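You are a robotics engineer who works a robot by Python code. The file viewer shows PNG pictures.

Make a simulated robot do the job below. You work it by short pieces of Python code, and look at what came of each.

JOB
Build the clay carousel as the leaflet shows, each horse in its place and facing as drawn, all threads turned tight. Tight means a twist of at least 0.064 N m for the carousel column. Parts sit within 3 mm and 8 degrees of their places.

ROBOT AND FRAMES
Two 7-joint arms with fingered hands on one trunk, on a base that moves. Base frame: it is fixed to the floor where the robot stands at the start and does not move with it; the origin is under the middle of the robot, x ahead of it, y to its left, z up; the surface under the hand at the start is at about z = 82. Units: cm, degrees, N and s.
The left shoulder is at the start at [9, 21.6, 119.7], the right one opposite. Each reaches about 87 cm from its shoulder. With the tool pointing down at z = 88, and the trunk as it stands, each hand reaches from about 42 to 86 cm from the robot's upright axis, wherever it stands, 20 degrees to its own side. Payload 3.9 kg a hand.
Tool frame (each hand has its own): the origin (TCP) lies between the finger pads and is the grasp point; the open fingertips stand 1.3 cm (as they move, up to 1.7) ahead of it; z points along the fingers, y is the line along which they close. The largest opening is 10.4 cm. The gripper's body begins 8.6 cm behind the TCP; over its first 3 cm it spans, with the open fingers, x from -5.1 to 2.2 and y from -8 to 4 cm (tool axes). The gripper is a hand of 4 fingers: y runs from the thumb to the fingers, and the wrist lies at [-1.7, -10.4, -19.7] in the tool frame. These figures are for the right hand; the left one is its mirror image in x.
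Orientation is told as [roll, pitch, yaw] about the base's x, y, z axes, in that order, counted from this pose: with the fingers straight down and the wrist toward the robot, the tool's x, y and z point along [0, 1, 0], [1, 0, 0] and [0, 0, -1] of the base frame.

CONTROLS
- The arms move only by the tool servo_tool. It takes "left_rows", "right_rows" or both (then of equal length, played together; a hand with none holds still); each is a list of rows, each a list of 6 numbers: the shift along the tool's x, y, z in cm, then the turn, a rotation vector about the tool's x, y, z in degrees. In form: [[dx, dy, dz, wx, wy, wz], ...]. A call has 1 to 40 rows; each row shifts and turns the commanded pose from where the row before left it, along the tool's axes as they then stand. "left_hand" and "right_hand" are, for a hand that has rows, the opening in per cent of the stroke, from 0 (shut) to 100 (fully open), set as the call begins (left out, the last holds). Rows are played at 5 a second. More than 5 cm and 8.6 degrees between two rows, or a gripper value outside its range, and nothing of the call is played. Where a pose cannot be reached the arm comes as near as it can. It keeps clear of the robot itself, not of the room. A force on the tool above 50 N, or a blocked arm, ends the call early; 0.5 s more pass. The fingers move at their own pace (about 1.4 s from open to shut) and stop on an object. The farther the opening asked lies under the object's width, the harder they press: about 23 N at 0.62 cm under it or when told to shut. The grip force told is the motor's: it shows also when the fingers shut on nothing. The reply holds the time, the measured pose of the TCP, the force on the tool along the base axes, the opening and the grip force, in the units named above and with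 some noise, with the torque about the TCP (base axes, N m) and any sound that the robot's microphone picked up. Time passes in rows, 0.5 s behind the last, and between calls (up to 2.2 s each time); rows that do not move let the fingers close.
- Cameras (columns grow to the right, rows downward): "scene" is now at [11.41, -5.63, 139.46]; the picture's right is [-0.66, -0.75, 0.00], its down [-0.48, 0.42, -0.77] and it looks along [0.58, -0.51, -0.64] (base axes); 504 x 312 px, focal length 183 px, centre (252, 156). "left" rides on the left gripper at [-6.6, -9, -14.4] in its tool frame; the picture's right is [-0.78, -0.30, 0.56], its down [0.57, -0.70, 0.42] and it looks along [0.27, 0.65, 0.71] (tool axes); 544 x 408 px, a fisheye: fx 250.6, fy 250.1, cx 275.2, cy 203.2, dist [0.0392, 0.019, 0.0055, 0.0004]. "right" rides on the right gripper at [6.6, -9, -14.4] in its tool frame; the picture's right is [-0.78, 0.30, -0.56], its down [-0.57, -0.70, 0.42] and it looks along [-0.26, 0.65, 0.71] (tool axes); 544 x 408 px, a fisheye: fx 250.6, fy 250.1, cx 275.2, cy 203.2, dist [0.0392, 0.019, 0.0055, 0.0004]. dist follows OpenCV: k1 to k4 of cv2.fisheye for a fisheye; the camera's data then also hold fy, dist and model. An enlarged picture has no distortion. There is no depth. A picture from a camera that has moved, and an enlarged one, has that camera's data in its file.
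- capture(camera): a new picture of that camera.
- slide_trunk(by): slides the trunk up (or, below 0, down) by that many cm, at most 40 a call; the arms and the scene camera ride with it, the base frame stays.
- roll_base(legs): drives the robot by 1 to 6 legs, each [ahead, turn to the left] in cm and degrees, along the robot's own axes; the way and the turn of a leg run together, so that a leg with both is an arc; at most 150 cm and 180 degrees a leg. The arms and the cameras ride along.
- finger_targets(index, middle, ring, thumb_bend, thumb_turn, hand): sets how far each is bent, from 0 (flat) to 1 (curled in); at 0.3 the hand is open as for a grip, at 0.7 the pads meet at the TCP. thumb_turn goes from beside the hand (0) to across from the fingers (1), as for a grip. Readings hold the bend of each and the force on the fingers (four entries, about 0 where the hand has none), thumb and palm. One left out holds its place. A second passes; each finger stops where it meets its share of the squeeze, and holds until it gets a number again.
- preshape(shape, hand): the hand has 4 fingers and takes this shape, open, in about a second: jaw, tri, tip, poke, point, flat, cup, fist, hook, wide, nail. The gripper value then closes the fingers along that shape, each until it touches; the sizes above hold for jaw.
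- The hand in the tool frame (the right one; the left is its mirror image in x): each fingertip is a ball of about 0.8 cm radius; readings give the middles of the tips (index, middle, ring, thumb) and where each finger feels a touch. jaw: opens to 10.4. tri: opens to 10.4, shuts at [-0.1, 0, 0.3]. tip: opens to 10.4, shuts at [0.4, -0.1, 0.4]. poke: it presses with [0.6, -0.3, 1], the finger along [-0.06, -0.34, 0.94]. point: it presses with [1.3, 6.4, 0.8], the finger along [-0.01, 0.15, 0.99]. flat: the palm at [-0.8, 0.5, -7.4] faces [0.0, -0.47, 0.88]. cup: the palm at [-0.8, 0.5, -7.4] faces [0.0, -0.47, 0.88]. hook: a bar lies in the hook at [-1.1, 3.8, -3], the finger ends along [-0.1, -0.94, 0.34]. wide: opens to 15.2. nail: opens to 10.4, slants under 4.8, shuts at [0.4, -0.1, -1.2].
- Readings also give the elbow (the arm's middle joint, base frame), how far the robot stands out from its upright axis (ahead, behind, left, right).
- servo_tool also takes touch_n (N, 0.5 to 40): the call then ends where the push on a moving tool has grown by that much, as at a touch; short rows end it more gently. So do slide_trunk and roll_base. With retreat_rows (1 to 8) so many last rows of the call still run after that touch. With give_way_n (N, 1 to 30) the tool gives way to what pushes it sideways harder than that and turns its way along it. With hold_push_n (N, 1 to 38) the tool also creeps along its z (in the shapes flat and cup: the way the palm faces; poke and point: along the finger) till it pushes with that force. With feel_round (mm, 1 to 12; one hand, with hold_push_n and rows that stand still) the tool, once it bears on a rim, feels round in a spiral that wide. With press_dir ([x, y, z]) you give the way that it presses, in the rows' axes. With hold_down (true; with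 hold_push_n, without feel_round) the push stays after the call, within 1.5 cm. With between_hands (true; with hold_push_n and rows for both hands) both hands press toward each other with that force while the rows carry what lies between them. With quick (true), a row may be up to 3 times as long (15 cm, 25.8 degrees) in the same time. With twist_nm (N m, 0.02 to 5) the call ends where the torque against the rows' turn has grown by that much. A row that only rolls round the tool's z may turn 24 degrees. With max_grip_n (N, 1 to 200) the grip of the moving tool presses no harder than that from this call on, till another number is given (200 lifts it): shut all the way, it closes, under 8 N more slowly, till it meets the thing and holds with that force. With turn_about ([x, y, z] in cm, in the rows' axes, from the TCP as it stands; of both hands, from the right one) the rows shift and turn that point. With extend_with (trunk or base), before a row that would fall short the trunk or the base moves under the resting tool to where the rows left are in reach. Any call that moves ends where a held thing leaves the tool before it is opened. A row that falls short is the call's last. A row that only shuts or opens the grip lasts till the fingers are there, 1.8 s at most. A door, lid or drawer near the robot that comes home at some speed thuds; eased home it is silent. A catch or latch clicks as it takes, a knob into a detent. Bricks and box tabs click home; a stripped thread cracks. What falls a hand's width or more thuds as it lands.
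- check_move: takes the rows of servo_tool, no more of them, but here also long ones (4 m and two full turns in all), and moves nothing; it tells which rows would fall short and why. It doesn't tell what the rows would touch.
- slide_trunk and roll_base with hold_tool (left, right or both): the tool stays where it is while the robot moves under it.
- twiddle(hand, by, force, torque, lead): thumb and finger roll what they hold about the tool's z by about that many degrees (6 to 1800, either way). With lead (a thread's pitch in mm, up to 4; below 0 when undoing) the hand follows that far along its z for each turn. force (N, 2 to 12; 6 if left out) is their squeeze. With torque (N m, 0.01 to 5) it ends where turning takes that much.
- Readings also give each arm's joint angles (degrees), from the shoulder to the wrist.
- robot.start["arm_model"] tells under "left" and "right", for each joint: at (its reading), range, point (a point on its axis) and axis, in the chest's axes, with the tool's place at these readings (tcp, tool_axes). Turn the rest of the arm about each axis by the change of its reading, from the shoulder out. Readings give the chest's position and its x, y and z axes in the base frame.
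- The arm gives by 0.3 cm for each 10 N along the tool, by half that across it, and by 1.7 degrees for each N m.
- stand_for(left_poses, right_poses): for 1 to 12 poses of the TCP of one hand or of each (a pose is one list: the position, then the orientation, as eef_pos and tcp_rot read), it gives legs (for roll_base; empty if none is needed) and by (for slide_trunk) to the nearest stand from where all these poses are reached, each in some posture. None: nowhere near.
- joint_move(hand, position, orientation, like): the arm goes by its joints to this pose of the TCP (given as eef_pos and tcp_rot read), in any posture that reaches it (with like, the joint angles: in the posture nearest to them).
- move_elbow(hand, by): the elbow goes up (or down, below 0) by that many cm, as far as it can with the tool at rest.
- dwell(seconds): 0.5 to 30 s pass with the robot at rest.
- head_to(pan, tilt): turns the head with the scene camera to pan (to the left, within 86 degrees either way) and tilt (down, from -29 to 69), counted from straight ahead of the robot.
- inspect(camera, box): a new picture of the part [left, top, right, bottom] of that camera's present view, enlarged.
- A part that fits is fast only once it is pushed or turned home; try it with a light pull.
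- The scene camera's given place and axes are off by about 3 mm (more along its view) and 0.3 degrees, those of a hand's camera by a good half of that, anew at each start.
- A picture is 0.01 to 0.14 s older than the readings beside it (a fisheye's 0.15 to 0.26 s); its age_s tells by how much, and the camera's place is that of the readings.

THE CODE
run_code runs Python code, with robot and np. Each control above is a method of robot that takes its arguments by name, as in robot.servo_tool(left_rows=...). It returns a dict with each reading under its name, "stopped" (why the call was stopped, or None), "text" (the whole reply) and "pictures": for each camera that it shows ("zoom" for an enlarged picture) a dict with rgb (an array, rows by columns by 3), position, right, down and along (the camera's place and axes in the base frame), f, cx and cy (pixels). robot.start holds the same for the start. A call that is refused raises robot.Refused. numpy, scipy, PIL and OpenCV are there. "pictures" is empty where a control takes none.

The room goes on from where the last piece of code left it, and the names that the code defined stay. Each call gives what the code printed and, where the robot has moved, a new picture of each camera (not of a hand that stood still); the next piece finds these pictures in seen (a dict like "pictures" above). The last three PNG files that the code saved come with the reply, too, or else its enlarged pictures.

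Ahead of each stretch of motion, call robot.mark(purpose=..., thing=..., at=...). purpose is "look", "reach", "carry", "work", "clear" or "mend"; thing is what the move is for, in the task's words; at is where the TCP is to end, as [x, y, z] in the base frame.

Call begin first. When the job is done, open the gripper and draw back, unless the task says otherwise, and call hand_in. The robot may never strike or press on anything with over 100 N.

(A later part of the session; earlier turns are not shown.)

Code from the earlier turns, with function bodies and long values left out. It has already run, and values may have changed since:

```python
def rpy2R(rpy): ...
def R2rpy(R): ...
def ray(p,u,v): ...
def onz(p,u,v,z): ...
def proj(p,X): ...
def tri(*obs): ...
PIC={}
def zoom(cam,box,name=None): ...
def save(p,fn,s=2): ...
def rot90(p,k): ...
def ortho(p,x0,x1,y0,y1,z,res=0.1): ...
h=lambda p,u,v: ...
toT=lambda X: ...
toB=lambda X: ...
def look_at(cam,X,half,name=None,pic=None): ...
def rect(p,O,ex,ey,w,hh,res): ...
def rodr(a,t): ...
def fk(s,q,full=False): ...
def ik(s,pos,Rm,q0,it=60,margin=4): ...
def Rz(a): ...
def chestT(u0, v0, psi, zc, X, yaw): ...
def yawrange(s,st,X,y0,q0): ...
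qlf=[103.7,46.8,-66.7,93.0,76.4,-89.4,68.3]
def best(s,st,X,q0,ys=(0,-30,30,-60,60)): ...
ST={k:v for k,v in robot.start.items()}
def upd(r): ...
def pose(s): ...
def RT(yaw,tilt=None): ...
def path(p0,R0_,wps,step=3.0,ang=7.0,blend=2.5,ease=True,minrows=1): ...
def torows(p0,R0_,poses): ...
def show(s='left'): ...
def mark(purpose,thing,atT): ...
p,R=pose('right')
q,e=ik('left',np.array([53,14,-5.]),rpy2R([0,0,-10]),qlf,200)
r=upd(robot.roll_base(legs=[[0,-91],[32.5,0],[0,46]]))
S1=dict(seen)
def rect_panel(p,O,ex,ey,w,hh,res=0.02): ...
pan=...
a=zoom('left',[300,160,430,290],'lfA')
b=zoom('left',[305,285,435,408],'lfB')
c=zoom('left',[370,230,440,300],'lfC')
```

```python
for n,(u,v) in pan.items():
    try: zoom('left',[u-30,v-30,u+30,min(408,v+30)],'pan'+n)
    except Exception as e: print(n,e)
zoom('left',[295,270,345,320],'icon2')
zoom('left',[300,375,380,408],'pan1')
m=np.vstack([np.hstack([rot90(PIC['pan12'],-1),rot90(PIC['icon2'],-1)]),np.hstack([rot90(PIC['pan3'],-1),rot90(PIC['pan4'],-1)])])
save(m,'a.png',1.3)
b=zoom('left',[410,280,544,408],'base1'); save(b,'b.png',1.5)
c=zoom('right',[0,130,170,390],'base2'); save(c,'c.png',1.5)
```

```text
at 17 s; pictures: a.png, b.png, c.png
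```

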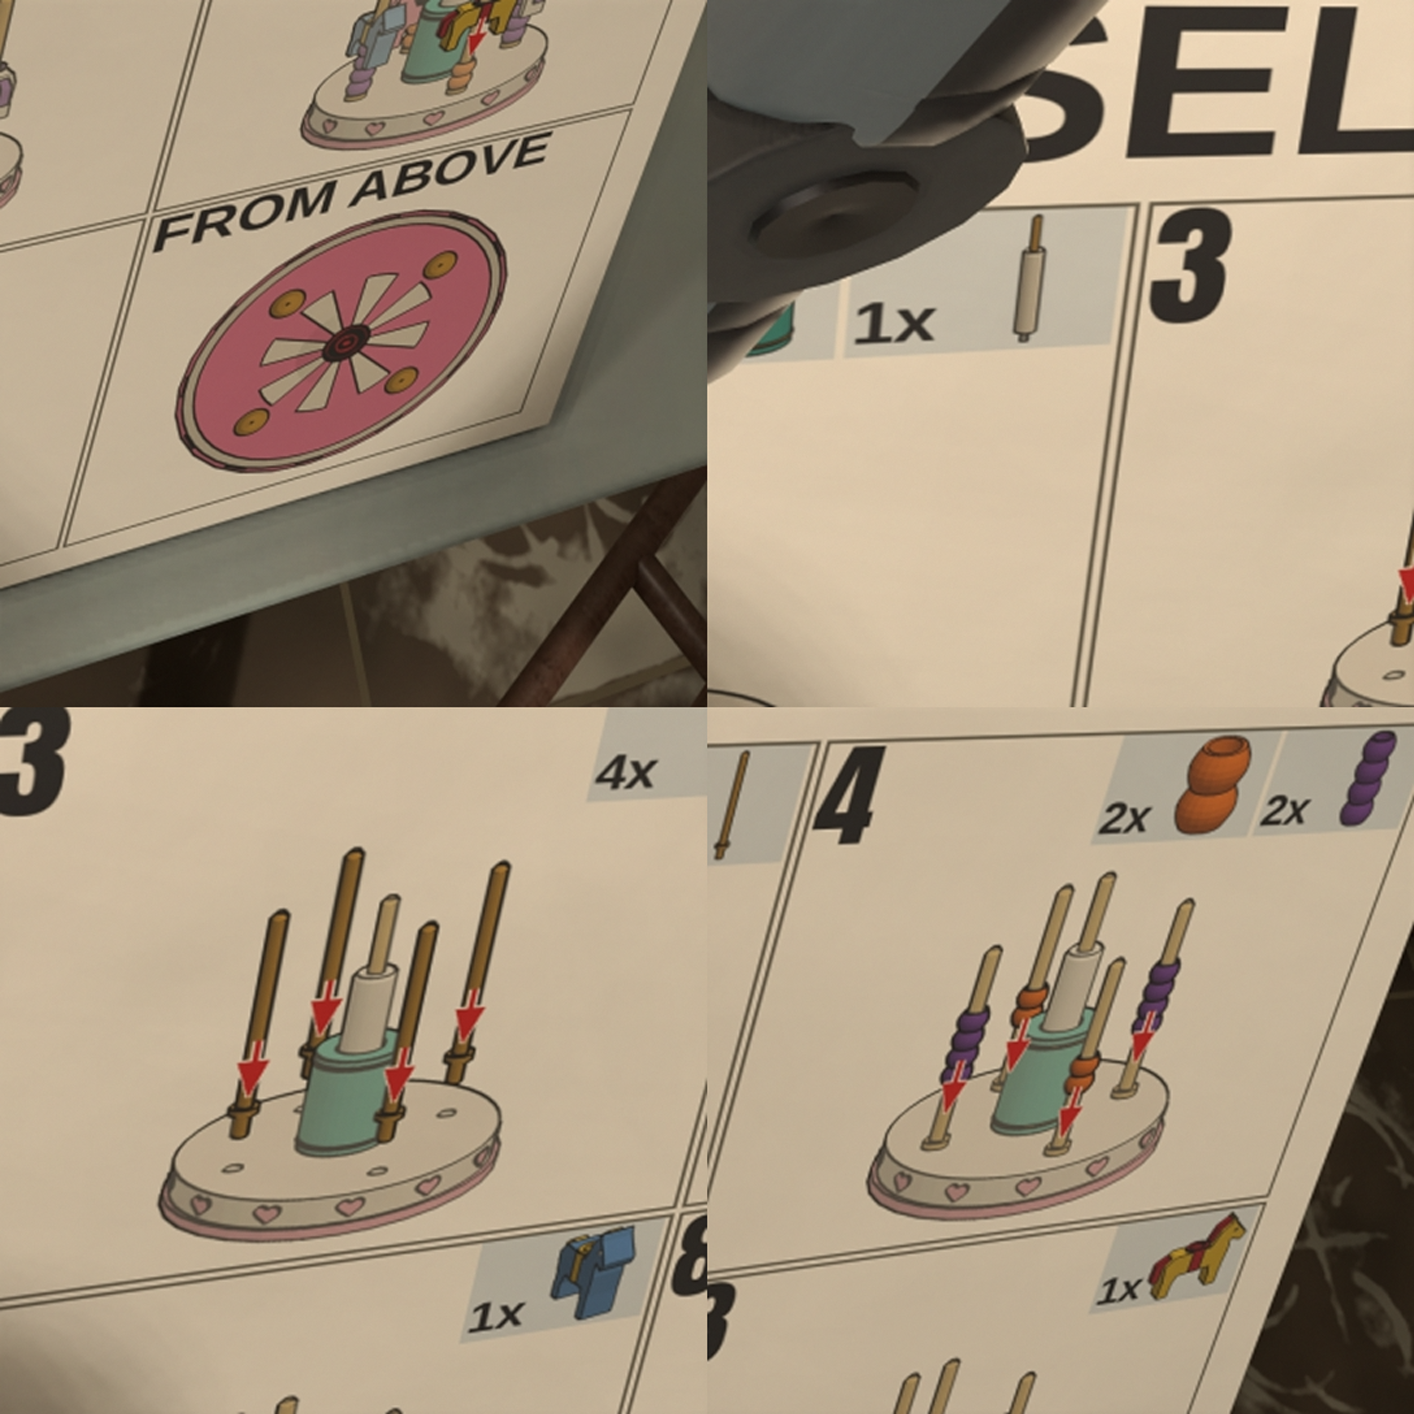

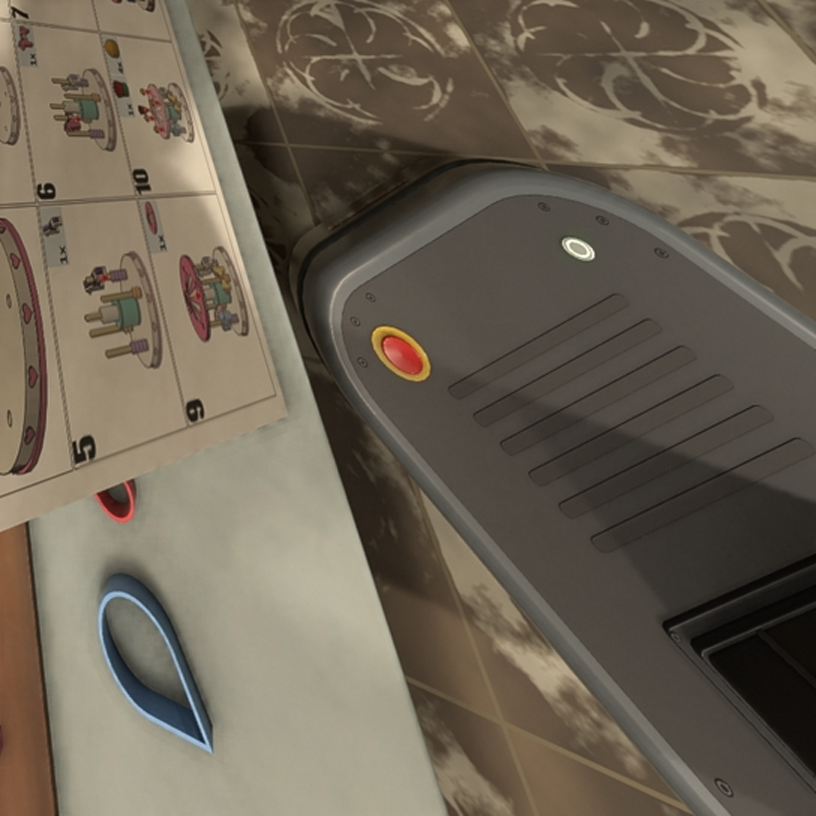

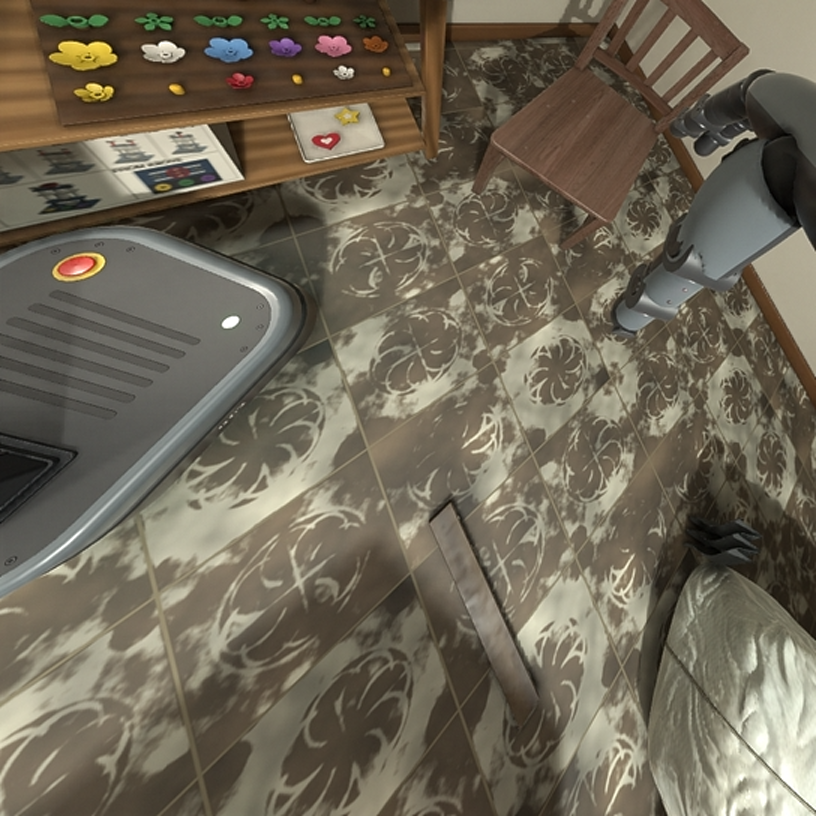

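```python
b=PIC['base1'];c=PIC['base2']
g=lambda p,u,v:(p,u/1.5,v/1.5)
pos=np.array(ST['robot x, y, heading']); 
def toRob(X): return Rz(-pos[2])@(X-[pos[0],pos[1],0])
for n,(u,v) in dict(red=((402,353),(78,266)),white=((577,249),(231,322)),scr=((356,321),(99,245))).items():
    X,e=tri(g(b,*u),g(c,*v)); print(n,toRob(X),toT(X),e)
for z in (10,18,25):
    print(z,[toRob(onz(*g(b,*uv),z))[:2] for uv in [(297,280),(320,240),(470,160),(330,370),(690,810)]])
    print(z,[toT(onz(*g(b,*uv),z))[:2] for uv in [(297,280),(320,240),(330,370)]])
print('leg foot',toT(onz(*g(c,431,157),0)))
for z in (5,10,15,20,25): print(z,toT(onz(*g(c,420,150),z)),toT(onz(*g(c,100,215),z)))
```

```text
red [14.94 10.58 26.8 ] [ 31.08 -35.79  26.8 ] [0.35, 0.35]
white [ 14.68 -12.62  25.85] [ 11.66 -48.48  25.85] [0.39, 0.39]
scr [18.37 12.11 25.96] [ 34.26 -37.79  25.96] [0.33, 0.33]
10 [array([20.33, 15.28]), array([22.39,  8.23]), array([ 20.94, -16.27]), array([11.89, 20.57]), array([-20.08,  21.48])]
10 [array([ 37.99, -37.66]), array([ 33.27, -43.29]), array([ 37.69, -27.7 ])]
18 [array([21.83, 14.83]), array([23.75,  8.24]), array([ 22.39, -14.66]), array([13.93, 19.78]), array([-15.94,  20.63])]
18 [array([ 38.45, -39.15]), array([ 34.04, -44.41]), array([ 38.16, -29.84])]
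25 [array([23.14, 14.44]), array([24.94,  8.25]), array([ 23.66, -13.25]), array([15.72, 19.08]), array([-12.32,  19.88])]
25 [array([ 38.85, -40.46]), array([ 34.71, -45.4 ]), array([ 38.58, -31.72])]
leg foot [ 45.8  -92.64   0.  ]
5 [ 47.31 -89.88   5.  ] [ 49.5  -31.99   5.  ]
10 [ 45.15 -89.29  10.  ] [ 47.26 -33.65  10.  ]
15 [ 42.99 -88.7   15.  ] [ 45.01 -35.3   15.  ]
20 [ 40.83 -88.11  20.  ] [ 42.76 -36.96  20.  ]
25 [ 38.67 -87.52  25.  ] [ 40.52 -38.61  25.  ]
at 17 s; pictures: none, as the robot has not moved
```

```python
robot.mark(purpose='reach',thing='carousel parts',at=[45,-59,118])
r=upd(robot.roll_base(legs=[[-3.5,0],[0,34],[1.5,0]]))
print(r['stopped'],ST['robot x, y, heading'],toT(ST['chest position']))
if not r['stopped']:
    robot.mark(purpose='look',thing='carousel parts',at=ST['left_eef_pos'])
    upd(robot.head_to(pan=24,tilt=45))
show('left');show('right')
```

```text
None [0.85, -30.35, -48.9] [ 13.18 -27.27 123.15]
left t=21.7 T [ 67.21 -35.79 118.08] rpyT [ -0.1   0.  -33.9] w 10.39 gf 0.1 F [-1.0, 0.8, -0.3] M [-0.03, 0.0, -0.01] stop: None
right t=21.7 T [ 24.31 -86.8  119.55] rpyT [ -0.1   0.  -23.8] w 10.36 gf 0.0 F [-1.0, -0.1, -0.3] M [0.02, -0.01, 0.01] stop: None
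at 22 s; pictures: scene, right, left
```

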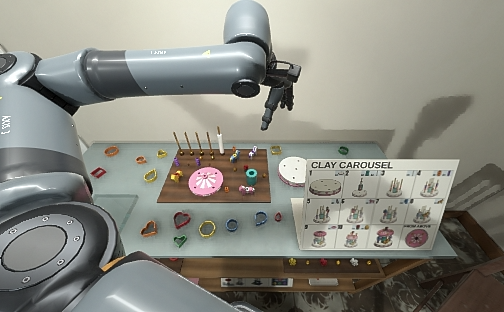

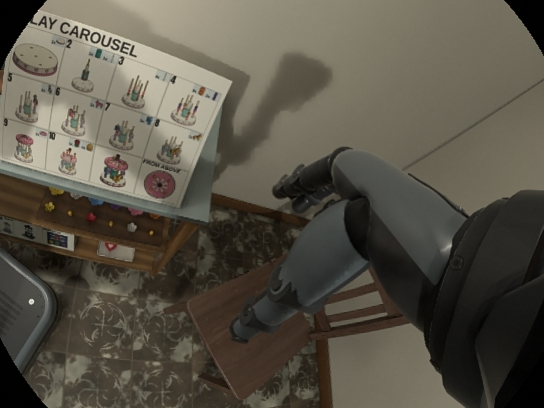

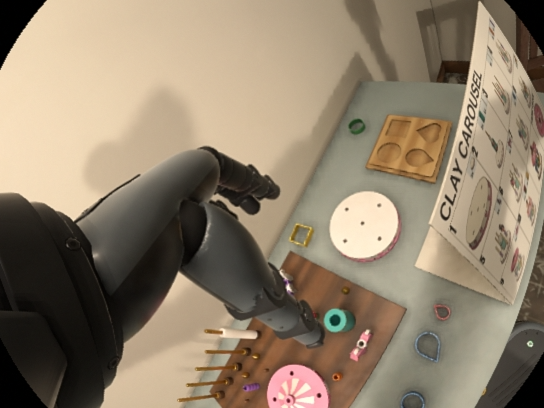

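```python
S2=dict(seen)
X,e=tri((S2['scene'],305,156.5),(S2['left'],429.5,224)); print('leaf TL',toT(X),e)
X,e=tri((S2['scene'],460,159),(S2['left'],479,2),(S2['right'],232,80)); print('leaf TR',toT(X),e)
a=zoom('left',[320,182,410,272],'base_l2'); save(a,'a.png')
b=zoom('left',[255,255,400,400],'parts_l2'); save(b,'b.png')
c=zoom('scene',[160,120,280,205],'parts_s2'); save(c,'c.png',3)
zoom('scene',[255,145,339,197],'base_s2')
zoom('left',[170,300,290,408],'parts_l2b');
```

```text
leaf TL [ 59.64 -43.34 110.87] [0.38, 0.38]
leaf TR [ 60.52 -86.46 108.43] [0.54, 0.37, 0.24]
at 22 s; pictures: a.png, b.png, c.png
```

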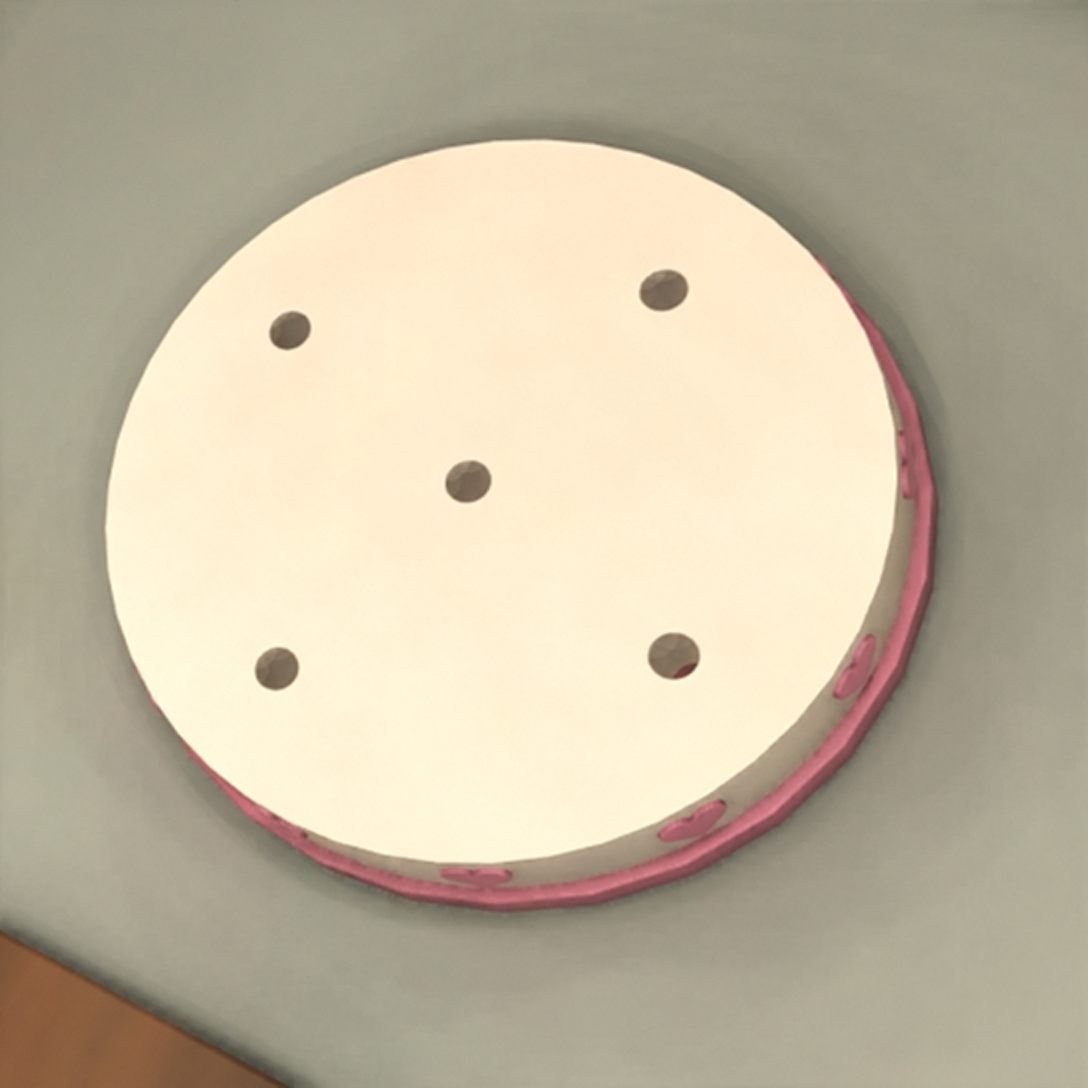

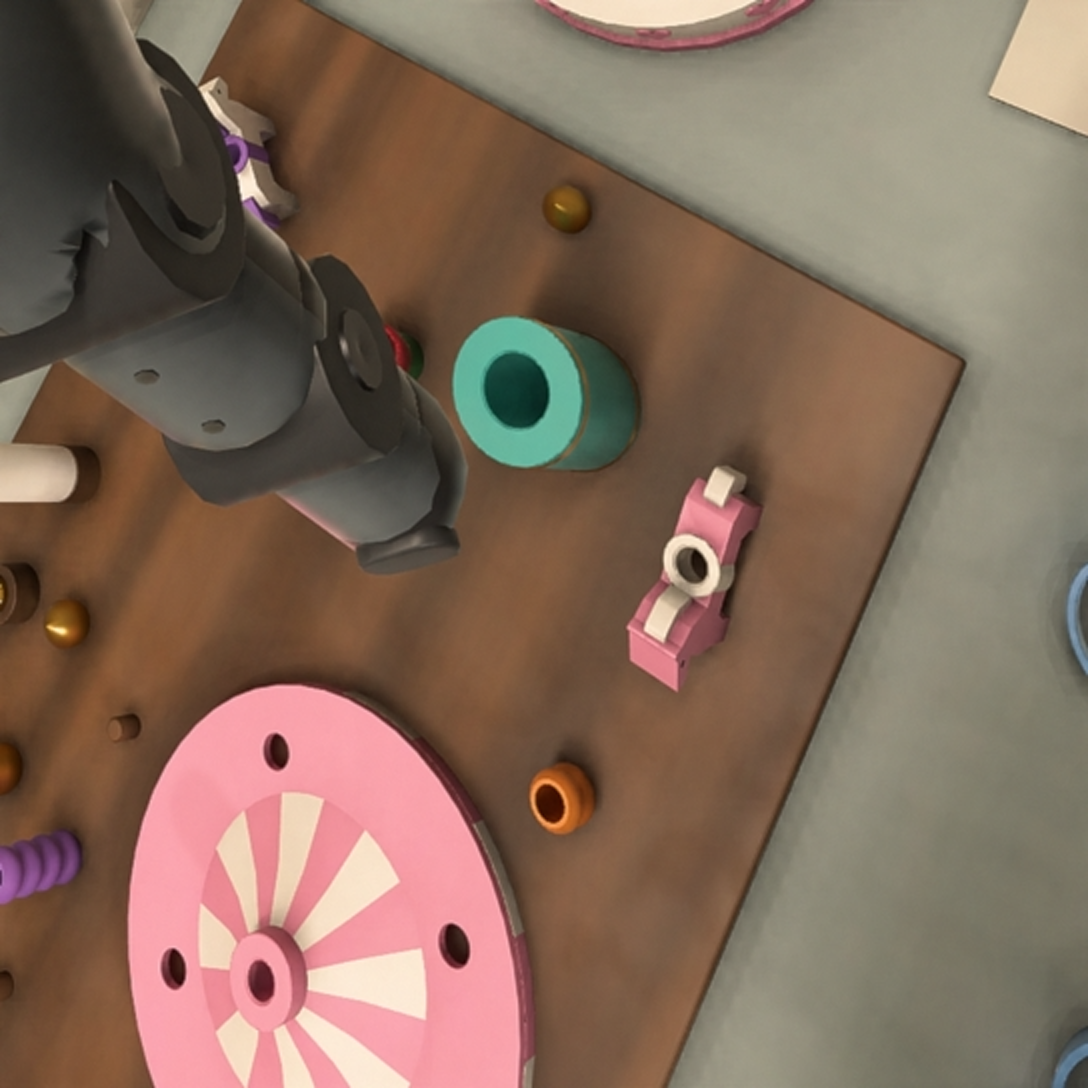

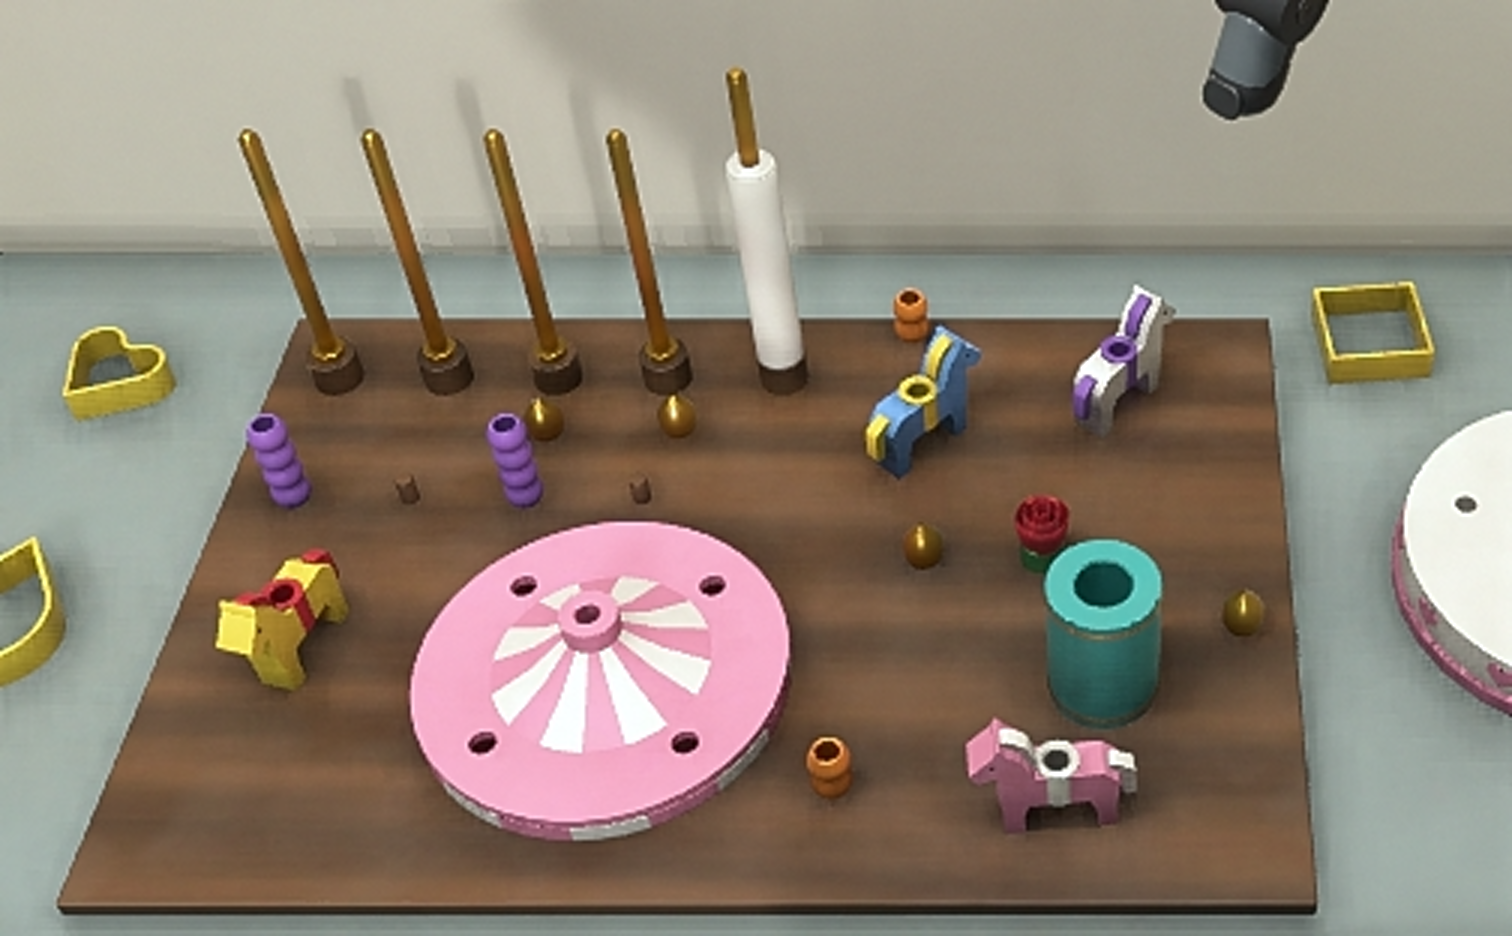

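```python
def chest(): return np.array(ST['chest position']),np.array(ST['chest axes']).T
def ikB(s,p,R,q0,it=80):
    c,Rc=chest(); return ik(s,Rc.T@(p-c),Rc.T@R,q0,it)
def armT(s,q):
    c,Rc=chest(); p,R,pts,ax=fk(s,q,True)
    W=pts@Rc.T+c; A=ax@Rc.T; p=Rc@p+c; R=Rc@R
    # point of j5 axis nearest to the j6 axis
    a,b=A[4],A[5]; w=W[5]-W[4]; t=np.linalg.lstsq(np.c_[a,-b],w,rcond=None)[0][0]; j56=W[4]+a*t
    sg=1 if s=='right' else -1
    return dict(sh=toT(W[1]),el=toT(W[3]),j56=toT(j56),wr=toT(W[5]),hb=toT(p+R@[-1.4*sg,-3,-10]),cam=toT(p+R@[6.6*sg,-9,-14.4]),tcp=toT(p),th=toT(p+R@[0,-5,-3]),fi=toT(p+R@[-1.2*sg,5,-3]))
LEAF=np.array([[44.5+15.7*t,v,82+28*t] for t in np.linspace(0,1,20) for v in np.arange(-86.5,-43,1.0)])
def segd(P,a,b):
    d=b-a; t=np.clip((P-a)@d/(d@d+1e-9),0,1); return np.linalg.norm(P-(a+t[:,None]*d),axis=1).min()
def clear(s,q):
    k=armT(s,q)
    return dict(up=segd(LEAF,k['sh'],k['el'])-6.5,fore=segd(LEAF,k['el'],k['j56'])-5,wr=segd(LEAF,k['j56'],k['wr'])-4.5,hand=segd(LEAF,k['wr'],k['hb'])-4.8,cam=segd(LEAF,k['cam'],k['cam'])-2.7,fing=min(segd(LEAF,k['hb'],k['th']),segd(LEAF,k['hb'],k['fi']))-3)
def simpath(s,poses,q0=None,verbose=True):
    q=np.array(ST[s+'_joint angles'] if q0 is None else q0,float); worst={};emax=0
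    for p,R in poses:
        q,e=ikB(s,p,R,q); emax=max(emax,e)
        for k,v in clear(s,q).items(): worst[k]=min(worst.get(k,99),v)
    if verbose: print('ikerr %.2f'%emax,{k:round(float(v),1) for k,v in worst.items()},'q',q.round(0))
    return q,worst,emax
p,R=pose('right')
for tgt,yaw in [((71,-75,106),40),((70,-78,104),35),((70,-76,104),30),((72,-73,106),30)]:
    ps=path(p,R,[(toB([tgt[0]-1,tgt[1],119]),RT(yaw)),(toB(tgt),RT(yaw))],blend=5)
    q,_,_=simpath('right',ps); print({k:v.round(1) for k,v in armT('right',q).items()})
    print(robot.check_move(right_rows=torows(p,R,ps))['text'][:200])
```

```text
ikerr 10.61 {'up': 43.7, 'fore': 15.9, 'wr': 14.7, 'hand': 3.6, 'cam': 12.3, 'fing': -0.7} q [-62. 143.  58.  94. 140. -26. -44.]
{'sh': array([  9. , -49.4, 124.3]), 'el': array([ 17.4, -73.6, 138. ]), 'j56': array([ 50.3, -72.4, 128.4]), 'wr': array([ 50.3, -78.3, 126.5]), 'hb': array([ 58.8, -75.3, 118.2]), 'cam': array([ 48.7, -71.2, 119.7]), 'tcp': array([ 63. , -73.7, 108.7]), 'th': array([ 58.1, -76. , 110.9]), 'fi': array([ 67.1, -71.7, 112.6])}
every row is in reach
right fingertips at the last pose, as now bent (base frame): [[38.1, -95.3, 105.8], [38.8, -97.5, 105.7], [39.4, -99.8, 106.1], [27.0, -99.5, 106.0]]
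ikerr 10.37 {'up': 43.7, 'fore': 14.7, 'wr': 13.9, 'hand': 2.1, 'cam': 11.7, 'fing': -0.8} q [-62. 143.  54.  93. 139. -23. -41.]
{'sh': array([  9. , -49.4, 124.3]), 'el': array([ 17.4, -73.7, 137.8]), 'j56': array([ 49.8, -74.1, 126.7]), 'wr': array([ 49.5, -80. , 124.9]), 'hb': array([ 58. , -77.6, 116.6]), 'cam': array([ 48.4, -72.7, 118.2]), 'tcp': array([ 62.3, -76.3, 107.1]), 'th': array([ 57.3, -78.2, 109.2]), 'fi': array([ 66.5, -74.6, 110.9])}
every row is in reach
right fingertips at the last pose, as now bent (base frame): [[36.1, -98.1, 103.8], [36.6, -100.3, 103.7], [37.1, -102.7, 104.1], [24.6, -101.3, 104.0]]
ikerr 9.62 {'up': 43.8, 'fore': 14.1, 'wr': 13.5, 'hand': 1.9, 'cam': 11.2, 'fing': -1.1} q [-62. 143.  54.  97. 131. -20. -28.]
{'sh': array([  9. , -49.4, 124.3]), 'el': array([ 17.4, -73.7, 137.8]), 'j56': array([ 49.4, -72.3, 125.7]), 'wr': array([ 49.7, -78.3, 124.6]), 'hb': array([ 58.4, -76.2, 116.4]), 'cam': array([ 49. , -70.8, 118.2]), 'tcp': array([ 62.7, -74.8, 106.9]), 'th': array([ 57.6, -76.4, 109. ]), 'fi': array([ 67.1, -73.5, 110.8])}
every row is in reach
right fingertips at the last pose, as now bent (base frame): [[37.2, -96.8, 103.8], [37.5, -99.1, 103.7], [37.7, -101.5, 104.1], [25.4, -99.0, 104.0]]
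ikerr 10.27 {'up': 43.8, 'fore': 14.7, 'wr': 14.3, 'hand': 3.4, 'cam': 11.4, 'fing': -1.4} q [-62. 143.  57.  99. 123. -19. -19.]
{'sh': array([  9. , -49.4, 124.3]), 'el': array([ 17.4, -73.6, 137.9]), 'j56': array([ 49.5, -70.1, 126.5]), 'wr': array([ 50.5, -76.1, 126.1]), 'hb': array([ 59.4, -73.8, 118.1]), 'cam': array([ 50. , -68.5, 119.8]), 'tcp': array([ 64. , -72.2, 108.8]), 'th': array([ 58.8, -73.9, 110.7]), 'fi': array([ 68.2, -71. , 112.8])}
every row is in reach
right fingertips at the last pose, as now bent (base frame): [[40.2, -94.9, 105.8], [40.5, -97.2, 105.7], [40.7, -99.6, 106.1], [28.5, -97.1, 106.0]]
at 22 s; pictures: scene
```

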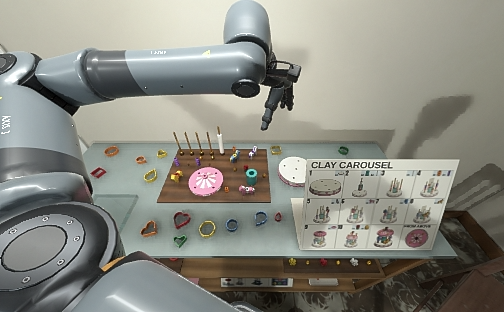

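```python
def go(s,wps,hand=None,step=3.0,ang=7.0,blend=2.5,ease=True,tail=0,check=True,minrows=1,**kw):
    p,R=pose(s); ps=path(p,R,wps,step,ang,blend,ease,minrows); rows=torows(p,R,ps)+[[0.]*6]*tail
    assert len(rows)<=40,len(rows)
    if check:
        t=robot.check_move(**{s+'_rows':rows})['text']
        if not t.startswith('every row'): print(t); raise RuntimeError('short')
    a={s+'_rows':rows}
    if hand is not None: a[s+'_hand']=float(hand)
    r=upd(robot.servo_tool(**a,**kw)); show(s)
    ex=[l for l in r['text'].split('\n') if not any(l.startswith(k) for k in ('clock','left_','right_','trunk','robot x','stands','chest','head'))]
    if ex: print(ex)
    return r
mark('look','carousel base',[70,-76,116.5])
r=go('right',[(toB([70,-76,116.5]),RT(35))],step=3.5)
q=ST['right_joint angles']; print(q,{k:v.round(1) for k,v in armT('right',q).items()},clear('right',q),toT(ST['right_elbow']))
```

```text
right t=25.9 T [ 70.14 -76.03 116.54] rpyT [ 0.2 -0.2 34.9] w 10.36 gf 0.1 F [0.4, 0.1, 0.0] M [-0.01, -0.02, -0.01] stop: None
["right joints allow a turn about the tool's z of: [150.0, -20.0]", 'stops so far: 1']
[74.9, 45.6, -32.9, 59.4, 88.4, -86.3, -33.3] {'sh': array([ 12.6, -50.8, 124.7]), 'el': array([ 31. , -73.2, 124.1]), 'j56': array([ 61.8, -77.6, 138.4]), 'wr': array([ 62.6, -83.3, 136.3]), 'hb': array([ 68.5, -78.8, 126.7]), 'cam': array([ 59. , -75.7, 131.1]), 'tcp': array([ 70.1, -75.9, 116.7]), 'th': array([ 66. , -78.8, 119.7]), 'fi': array([ 74.9, -74.1, 119.7])} {'up': np.float64(25.85294485120137), 'fore': np.float64(20.072619631412632), 'wr': np.float64(21.927486798139057), 'hand': np.float64(13.830184337093176), 'cam': np.float64(18.436602029110404), 'fing': np.float64(8.31310394454666)} [ 30.72 -73.54 123.98]
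at 26 s; pictures: scene, right
```

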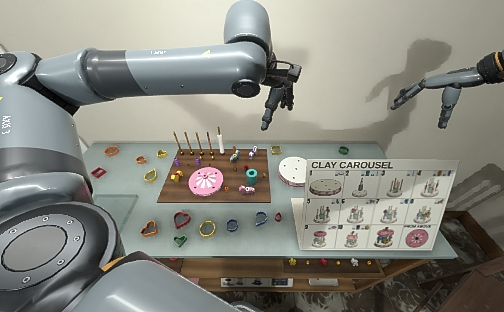

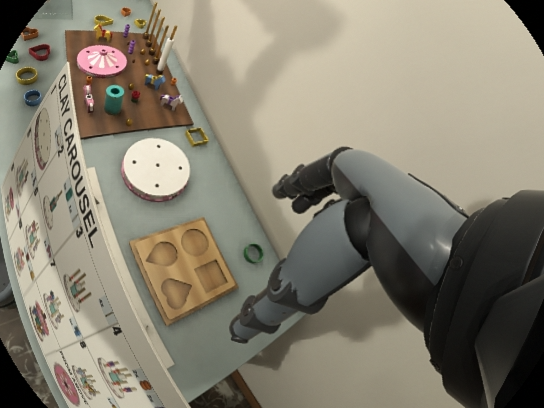

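```python
S3=dict(seen)
zoom('right',[112,125,202,215],'base_r3'); zoom('right',[60,0,200,140],'parts_r3')
zoom('scene',[385,50,504,130],'rhand_s3')
p,R=pose('right')
for tgt,yaw in [((74,-75,103),35),((75,-74,102),35),((76,-73,101),35),((75,-72,101),40)]:
    ps=path(p,R,[(toB(tgt),RT(yaw))],blend=5)
    q,_,_=simpath('right',ps); print({k:v.round(1) for k,v in armT('right',q).items()})
    print(robot.check_move(right_rows=torows(p,R,ps))['text'][:100])
save(PIC['parts_r3'],'a.png'); save(PIC['parts_l2b'],'b.png'); save(PIC['rhand_s3'],'c.png')
```

```text
ikerr 0.01 {'up': 21.5, 'fore': 8.9, 'wr': 9.6, 'hand': 7.1, 'cam': 5.2, 'fing': 5.3} q [ 69.  36. -37.  49.  85. -74. -42.]
{'sh': array([ 12.5, -50.8, 124.5]), 'el': array([ 33.4, -70.4, 119.5]), 'j56': array([ 66.5, -76.7, 125.1]), 'wr': array([ 66.4, -82.4, 122.7]), 'hb': array([ 72.3, -77.9, 113. ]), 'cam': array([ 62.8, -74.7, 117.4]), 'tcp': array([ 74., -75., 103.]), 'th': array([ 69.9, -77.9, 106. ]), 'fi': array([ 78.8, -73.1, 106. ])}
every row is in reach
right fingertips at the last pose, as now bent (base frame): [[40.9, -97.0, 10
ikerr 0.01 {'up': 20.7, 'fore': 8.0, 'wr': 9.2, 'hand': 7.4, 'cam': 4.7, 'fing': 5.6} q [ 70.  33. -38.  45.  84. -73. -43.]
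{'sh': array([ 12.5, -50.8, 124.5]), 'el': array([ 34.3, -69.3, 119.5]), 'j56': array([ 67.6, -75.7, 124.2]), 'wr': array([ 67.4, -81.4, 121.7]), 'hb': array([ 73.3, -76.9, 112. ]), 'cam': array([ 63.8, -73.7, 116.4]), 'tcp': array([ 75., -74., 102.]), 'th': array([ 70.9, -76.9, 105. ]), 'fi': array([ 79.8, -72.1, 105. ])}
every row is in reach
right fingertips at the last pose, as now bent (base frame): [[42.2, -96.5, 10
ikerr 0.02 {'up': 19.9, 'fore': 7.2, 'wr': 8.9, 'hand': 7.8, 'cam': 4.4, 'fing': 5.8} q [ 72.  31. -39.  41.  84. -71. -44.]
{'sh': array([ 12.5, -50.8, 124.6]), 'el': array([ 35.3, -68.1, 119.6]), 'j56': array([ 68.7, -74.8, 123.2]), 'wr': array([ 68.4, -80.3, 120.7]), 'hb': array([ 74.3, -75.9, 111. ]), 'cam': array([ 64.8, -72.7, 115.4]), 'tcp': array([ 76., -73., 101.]), 'th': array([ 71.9, -75.9, 104. ]), 'fi': array([ 80.8, -71.1, 104. ])}
every row is in reach
right fingertips at the last pose, as now bent (base frame): [[43.6, -96.0, 10
ikerr 0.01 {'up': 20.2, 'fore': 7.2, 'wr': 8.8, 'hand': 7.3, 'cam': 3.8, 'fing': 5.6} q [ 70.  32. -38.  45.  86. -74. -47.]
{'sh': array([ 12.5, -50.8, 124.5]), 'el': array([ 34.6, -68.8, 119. ]), 'j56': array([ 68.1, -74.5, 123.4]), 'wr': array([ 68.1, -80. , 120.7]), 'hb': array([ 73.6, -75. , 111. ]), 'cam': array([ 63.9, -72.7, 115.4]), 'tcp': array([ 75., -72., 101.]), 'th': array([ 71.2, -75.2, 104. ]), 'fi': array([ 79.6, -69.7, 104. ])}
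every row is in reach
right fingertips at the last pose, as now bent (base frame): [[42.9, -94.2, 10
at 26 s; pictures: scene, a.png, b.png, c.png
```

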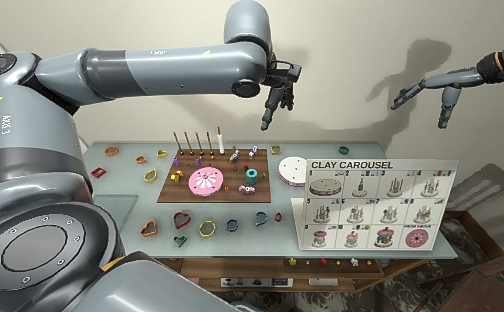

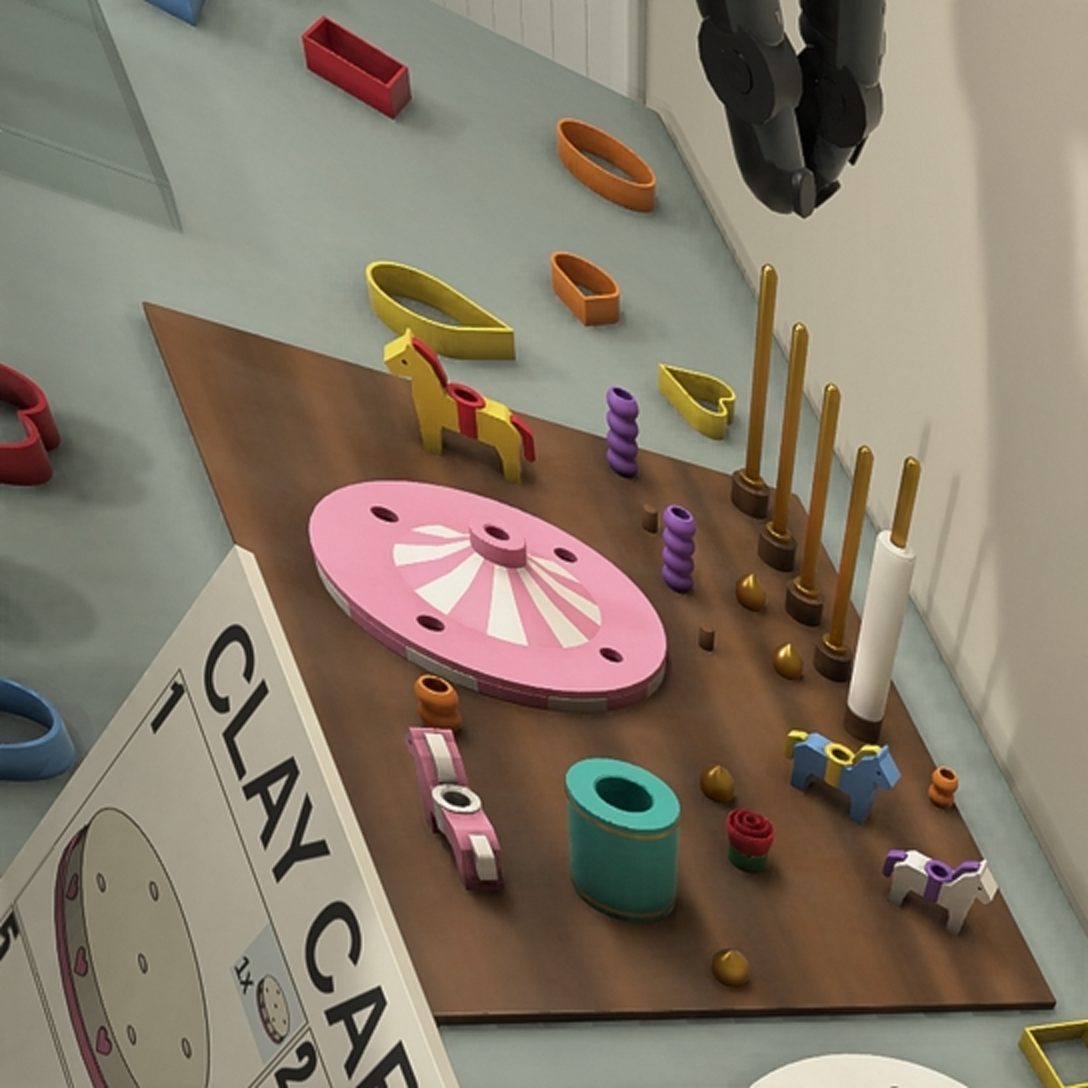

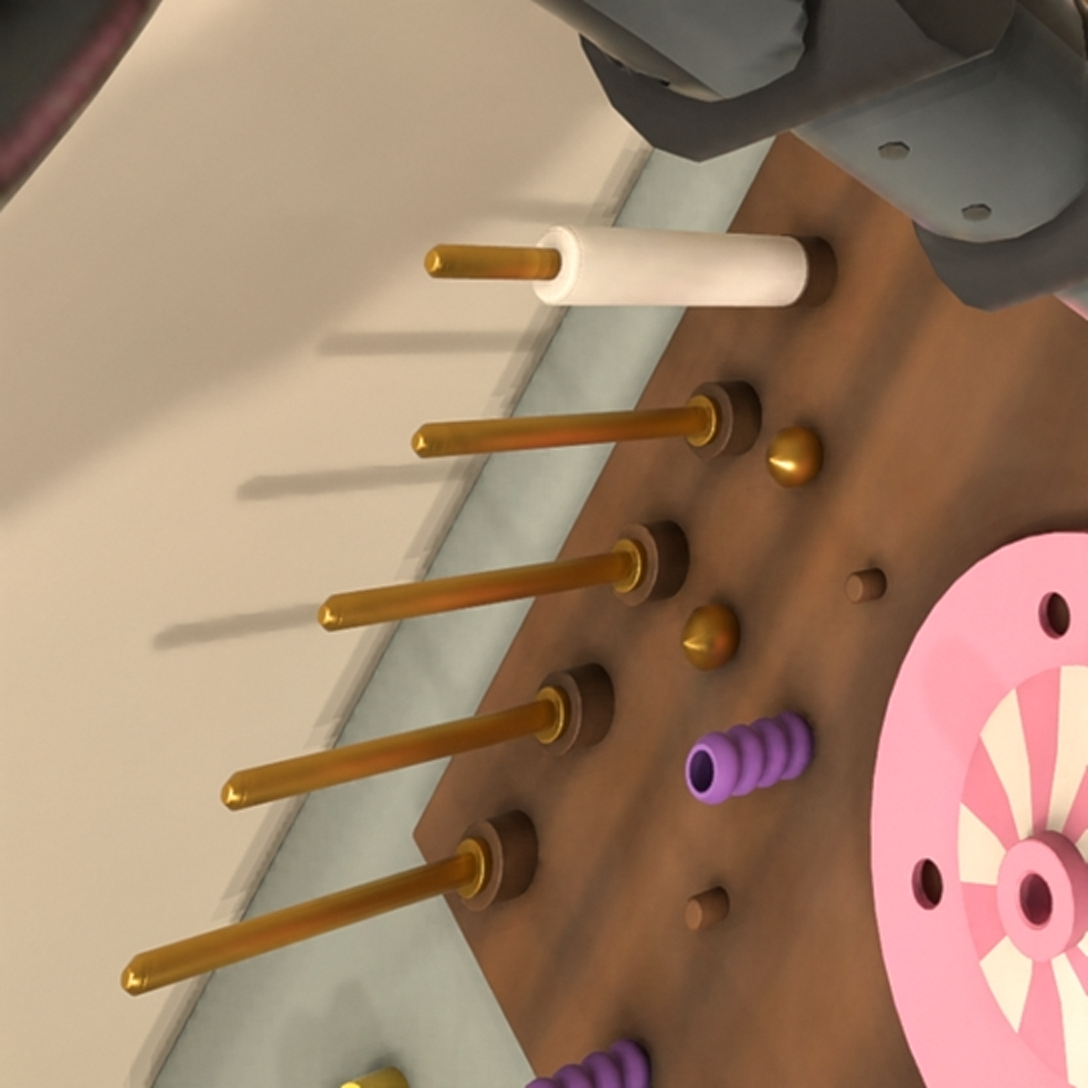

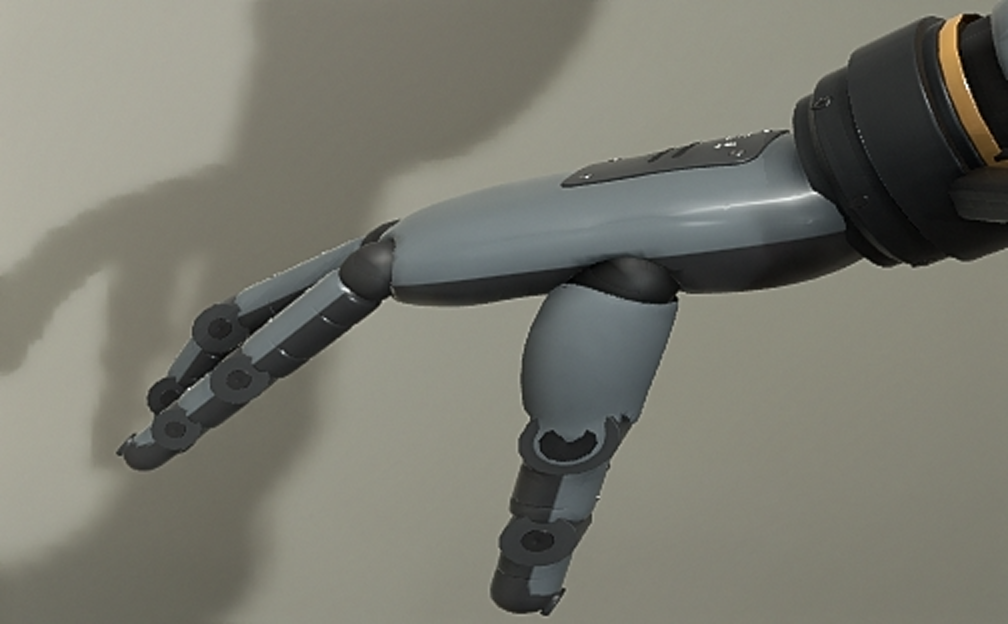

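```python
mark('look','carousel base',[75,-74,103])
r=go('right',[(toB([75,-74,103]),RT(35))],step=3)
q=ST['right_joint angles']; print(q,clear('right',q))
S4=dict(seen)
p=zoom('left',[318,300,360,342],'drum_l2'); 
im=np.clip((p['rgb']/255.)**0.6*255,0,255).astype(np.uint8); save(im,'a.png')
```

```text
right t=27.8 T [ 74.94 -73.77 103.09] rpyT [-0.   0.3 35.3] w 10.36 gf 0.0 F [-0.1, 0.2, 0.2] M [-0.03, -0.01, -0.01] stop: None
["right joints allow a turn about the tool's z of: [130.0, 0.0]", 'stops so far: 1']
[70.8, 33.2, -36.7, 46.1, 83.1, -74.2, -42.2] {'up': np.float64(20.738338935996193), 'fore': np.float64(8.824691626747033), 'wr': np.float64(10.25663683955598), 'hand': np.float64(8.119951813244299), 'cam': np.float64(5.702656919917495), 'fing': np.float64(8.4362252843564)}
at 28 s; pictures: scene, right, a.png
```

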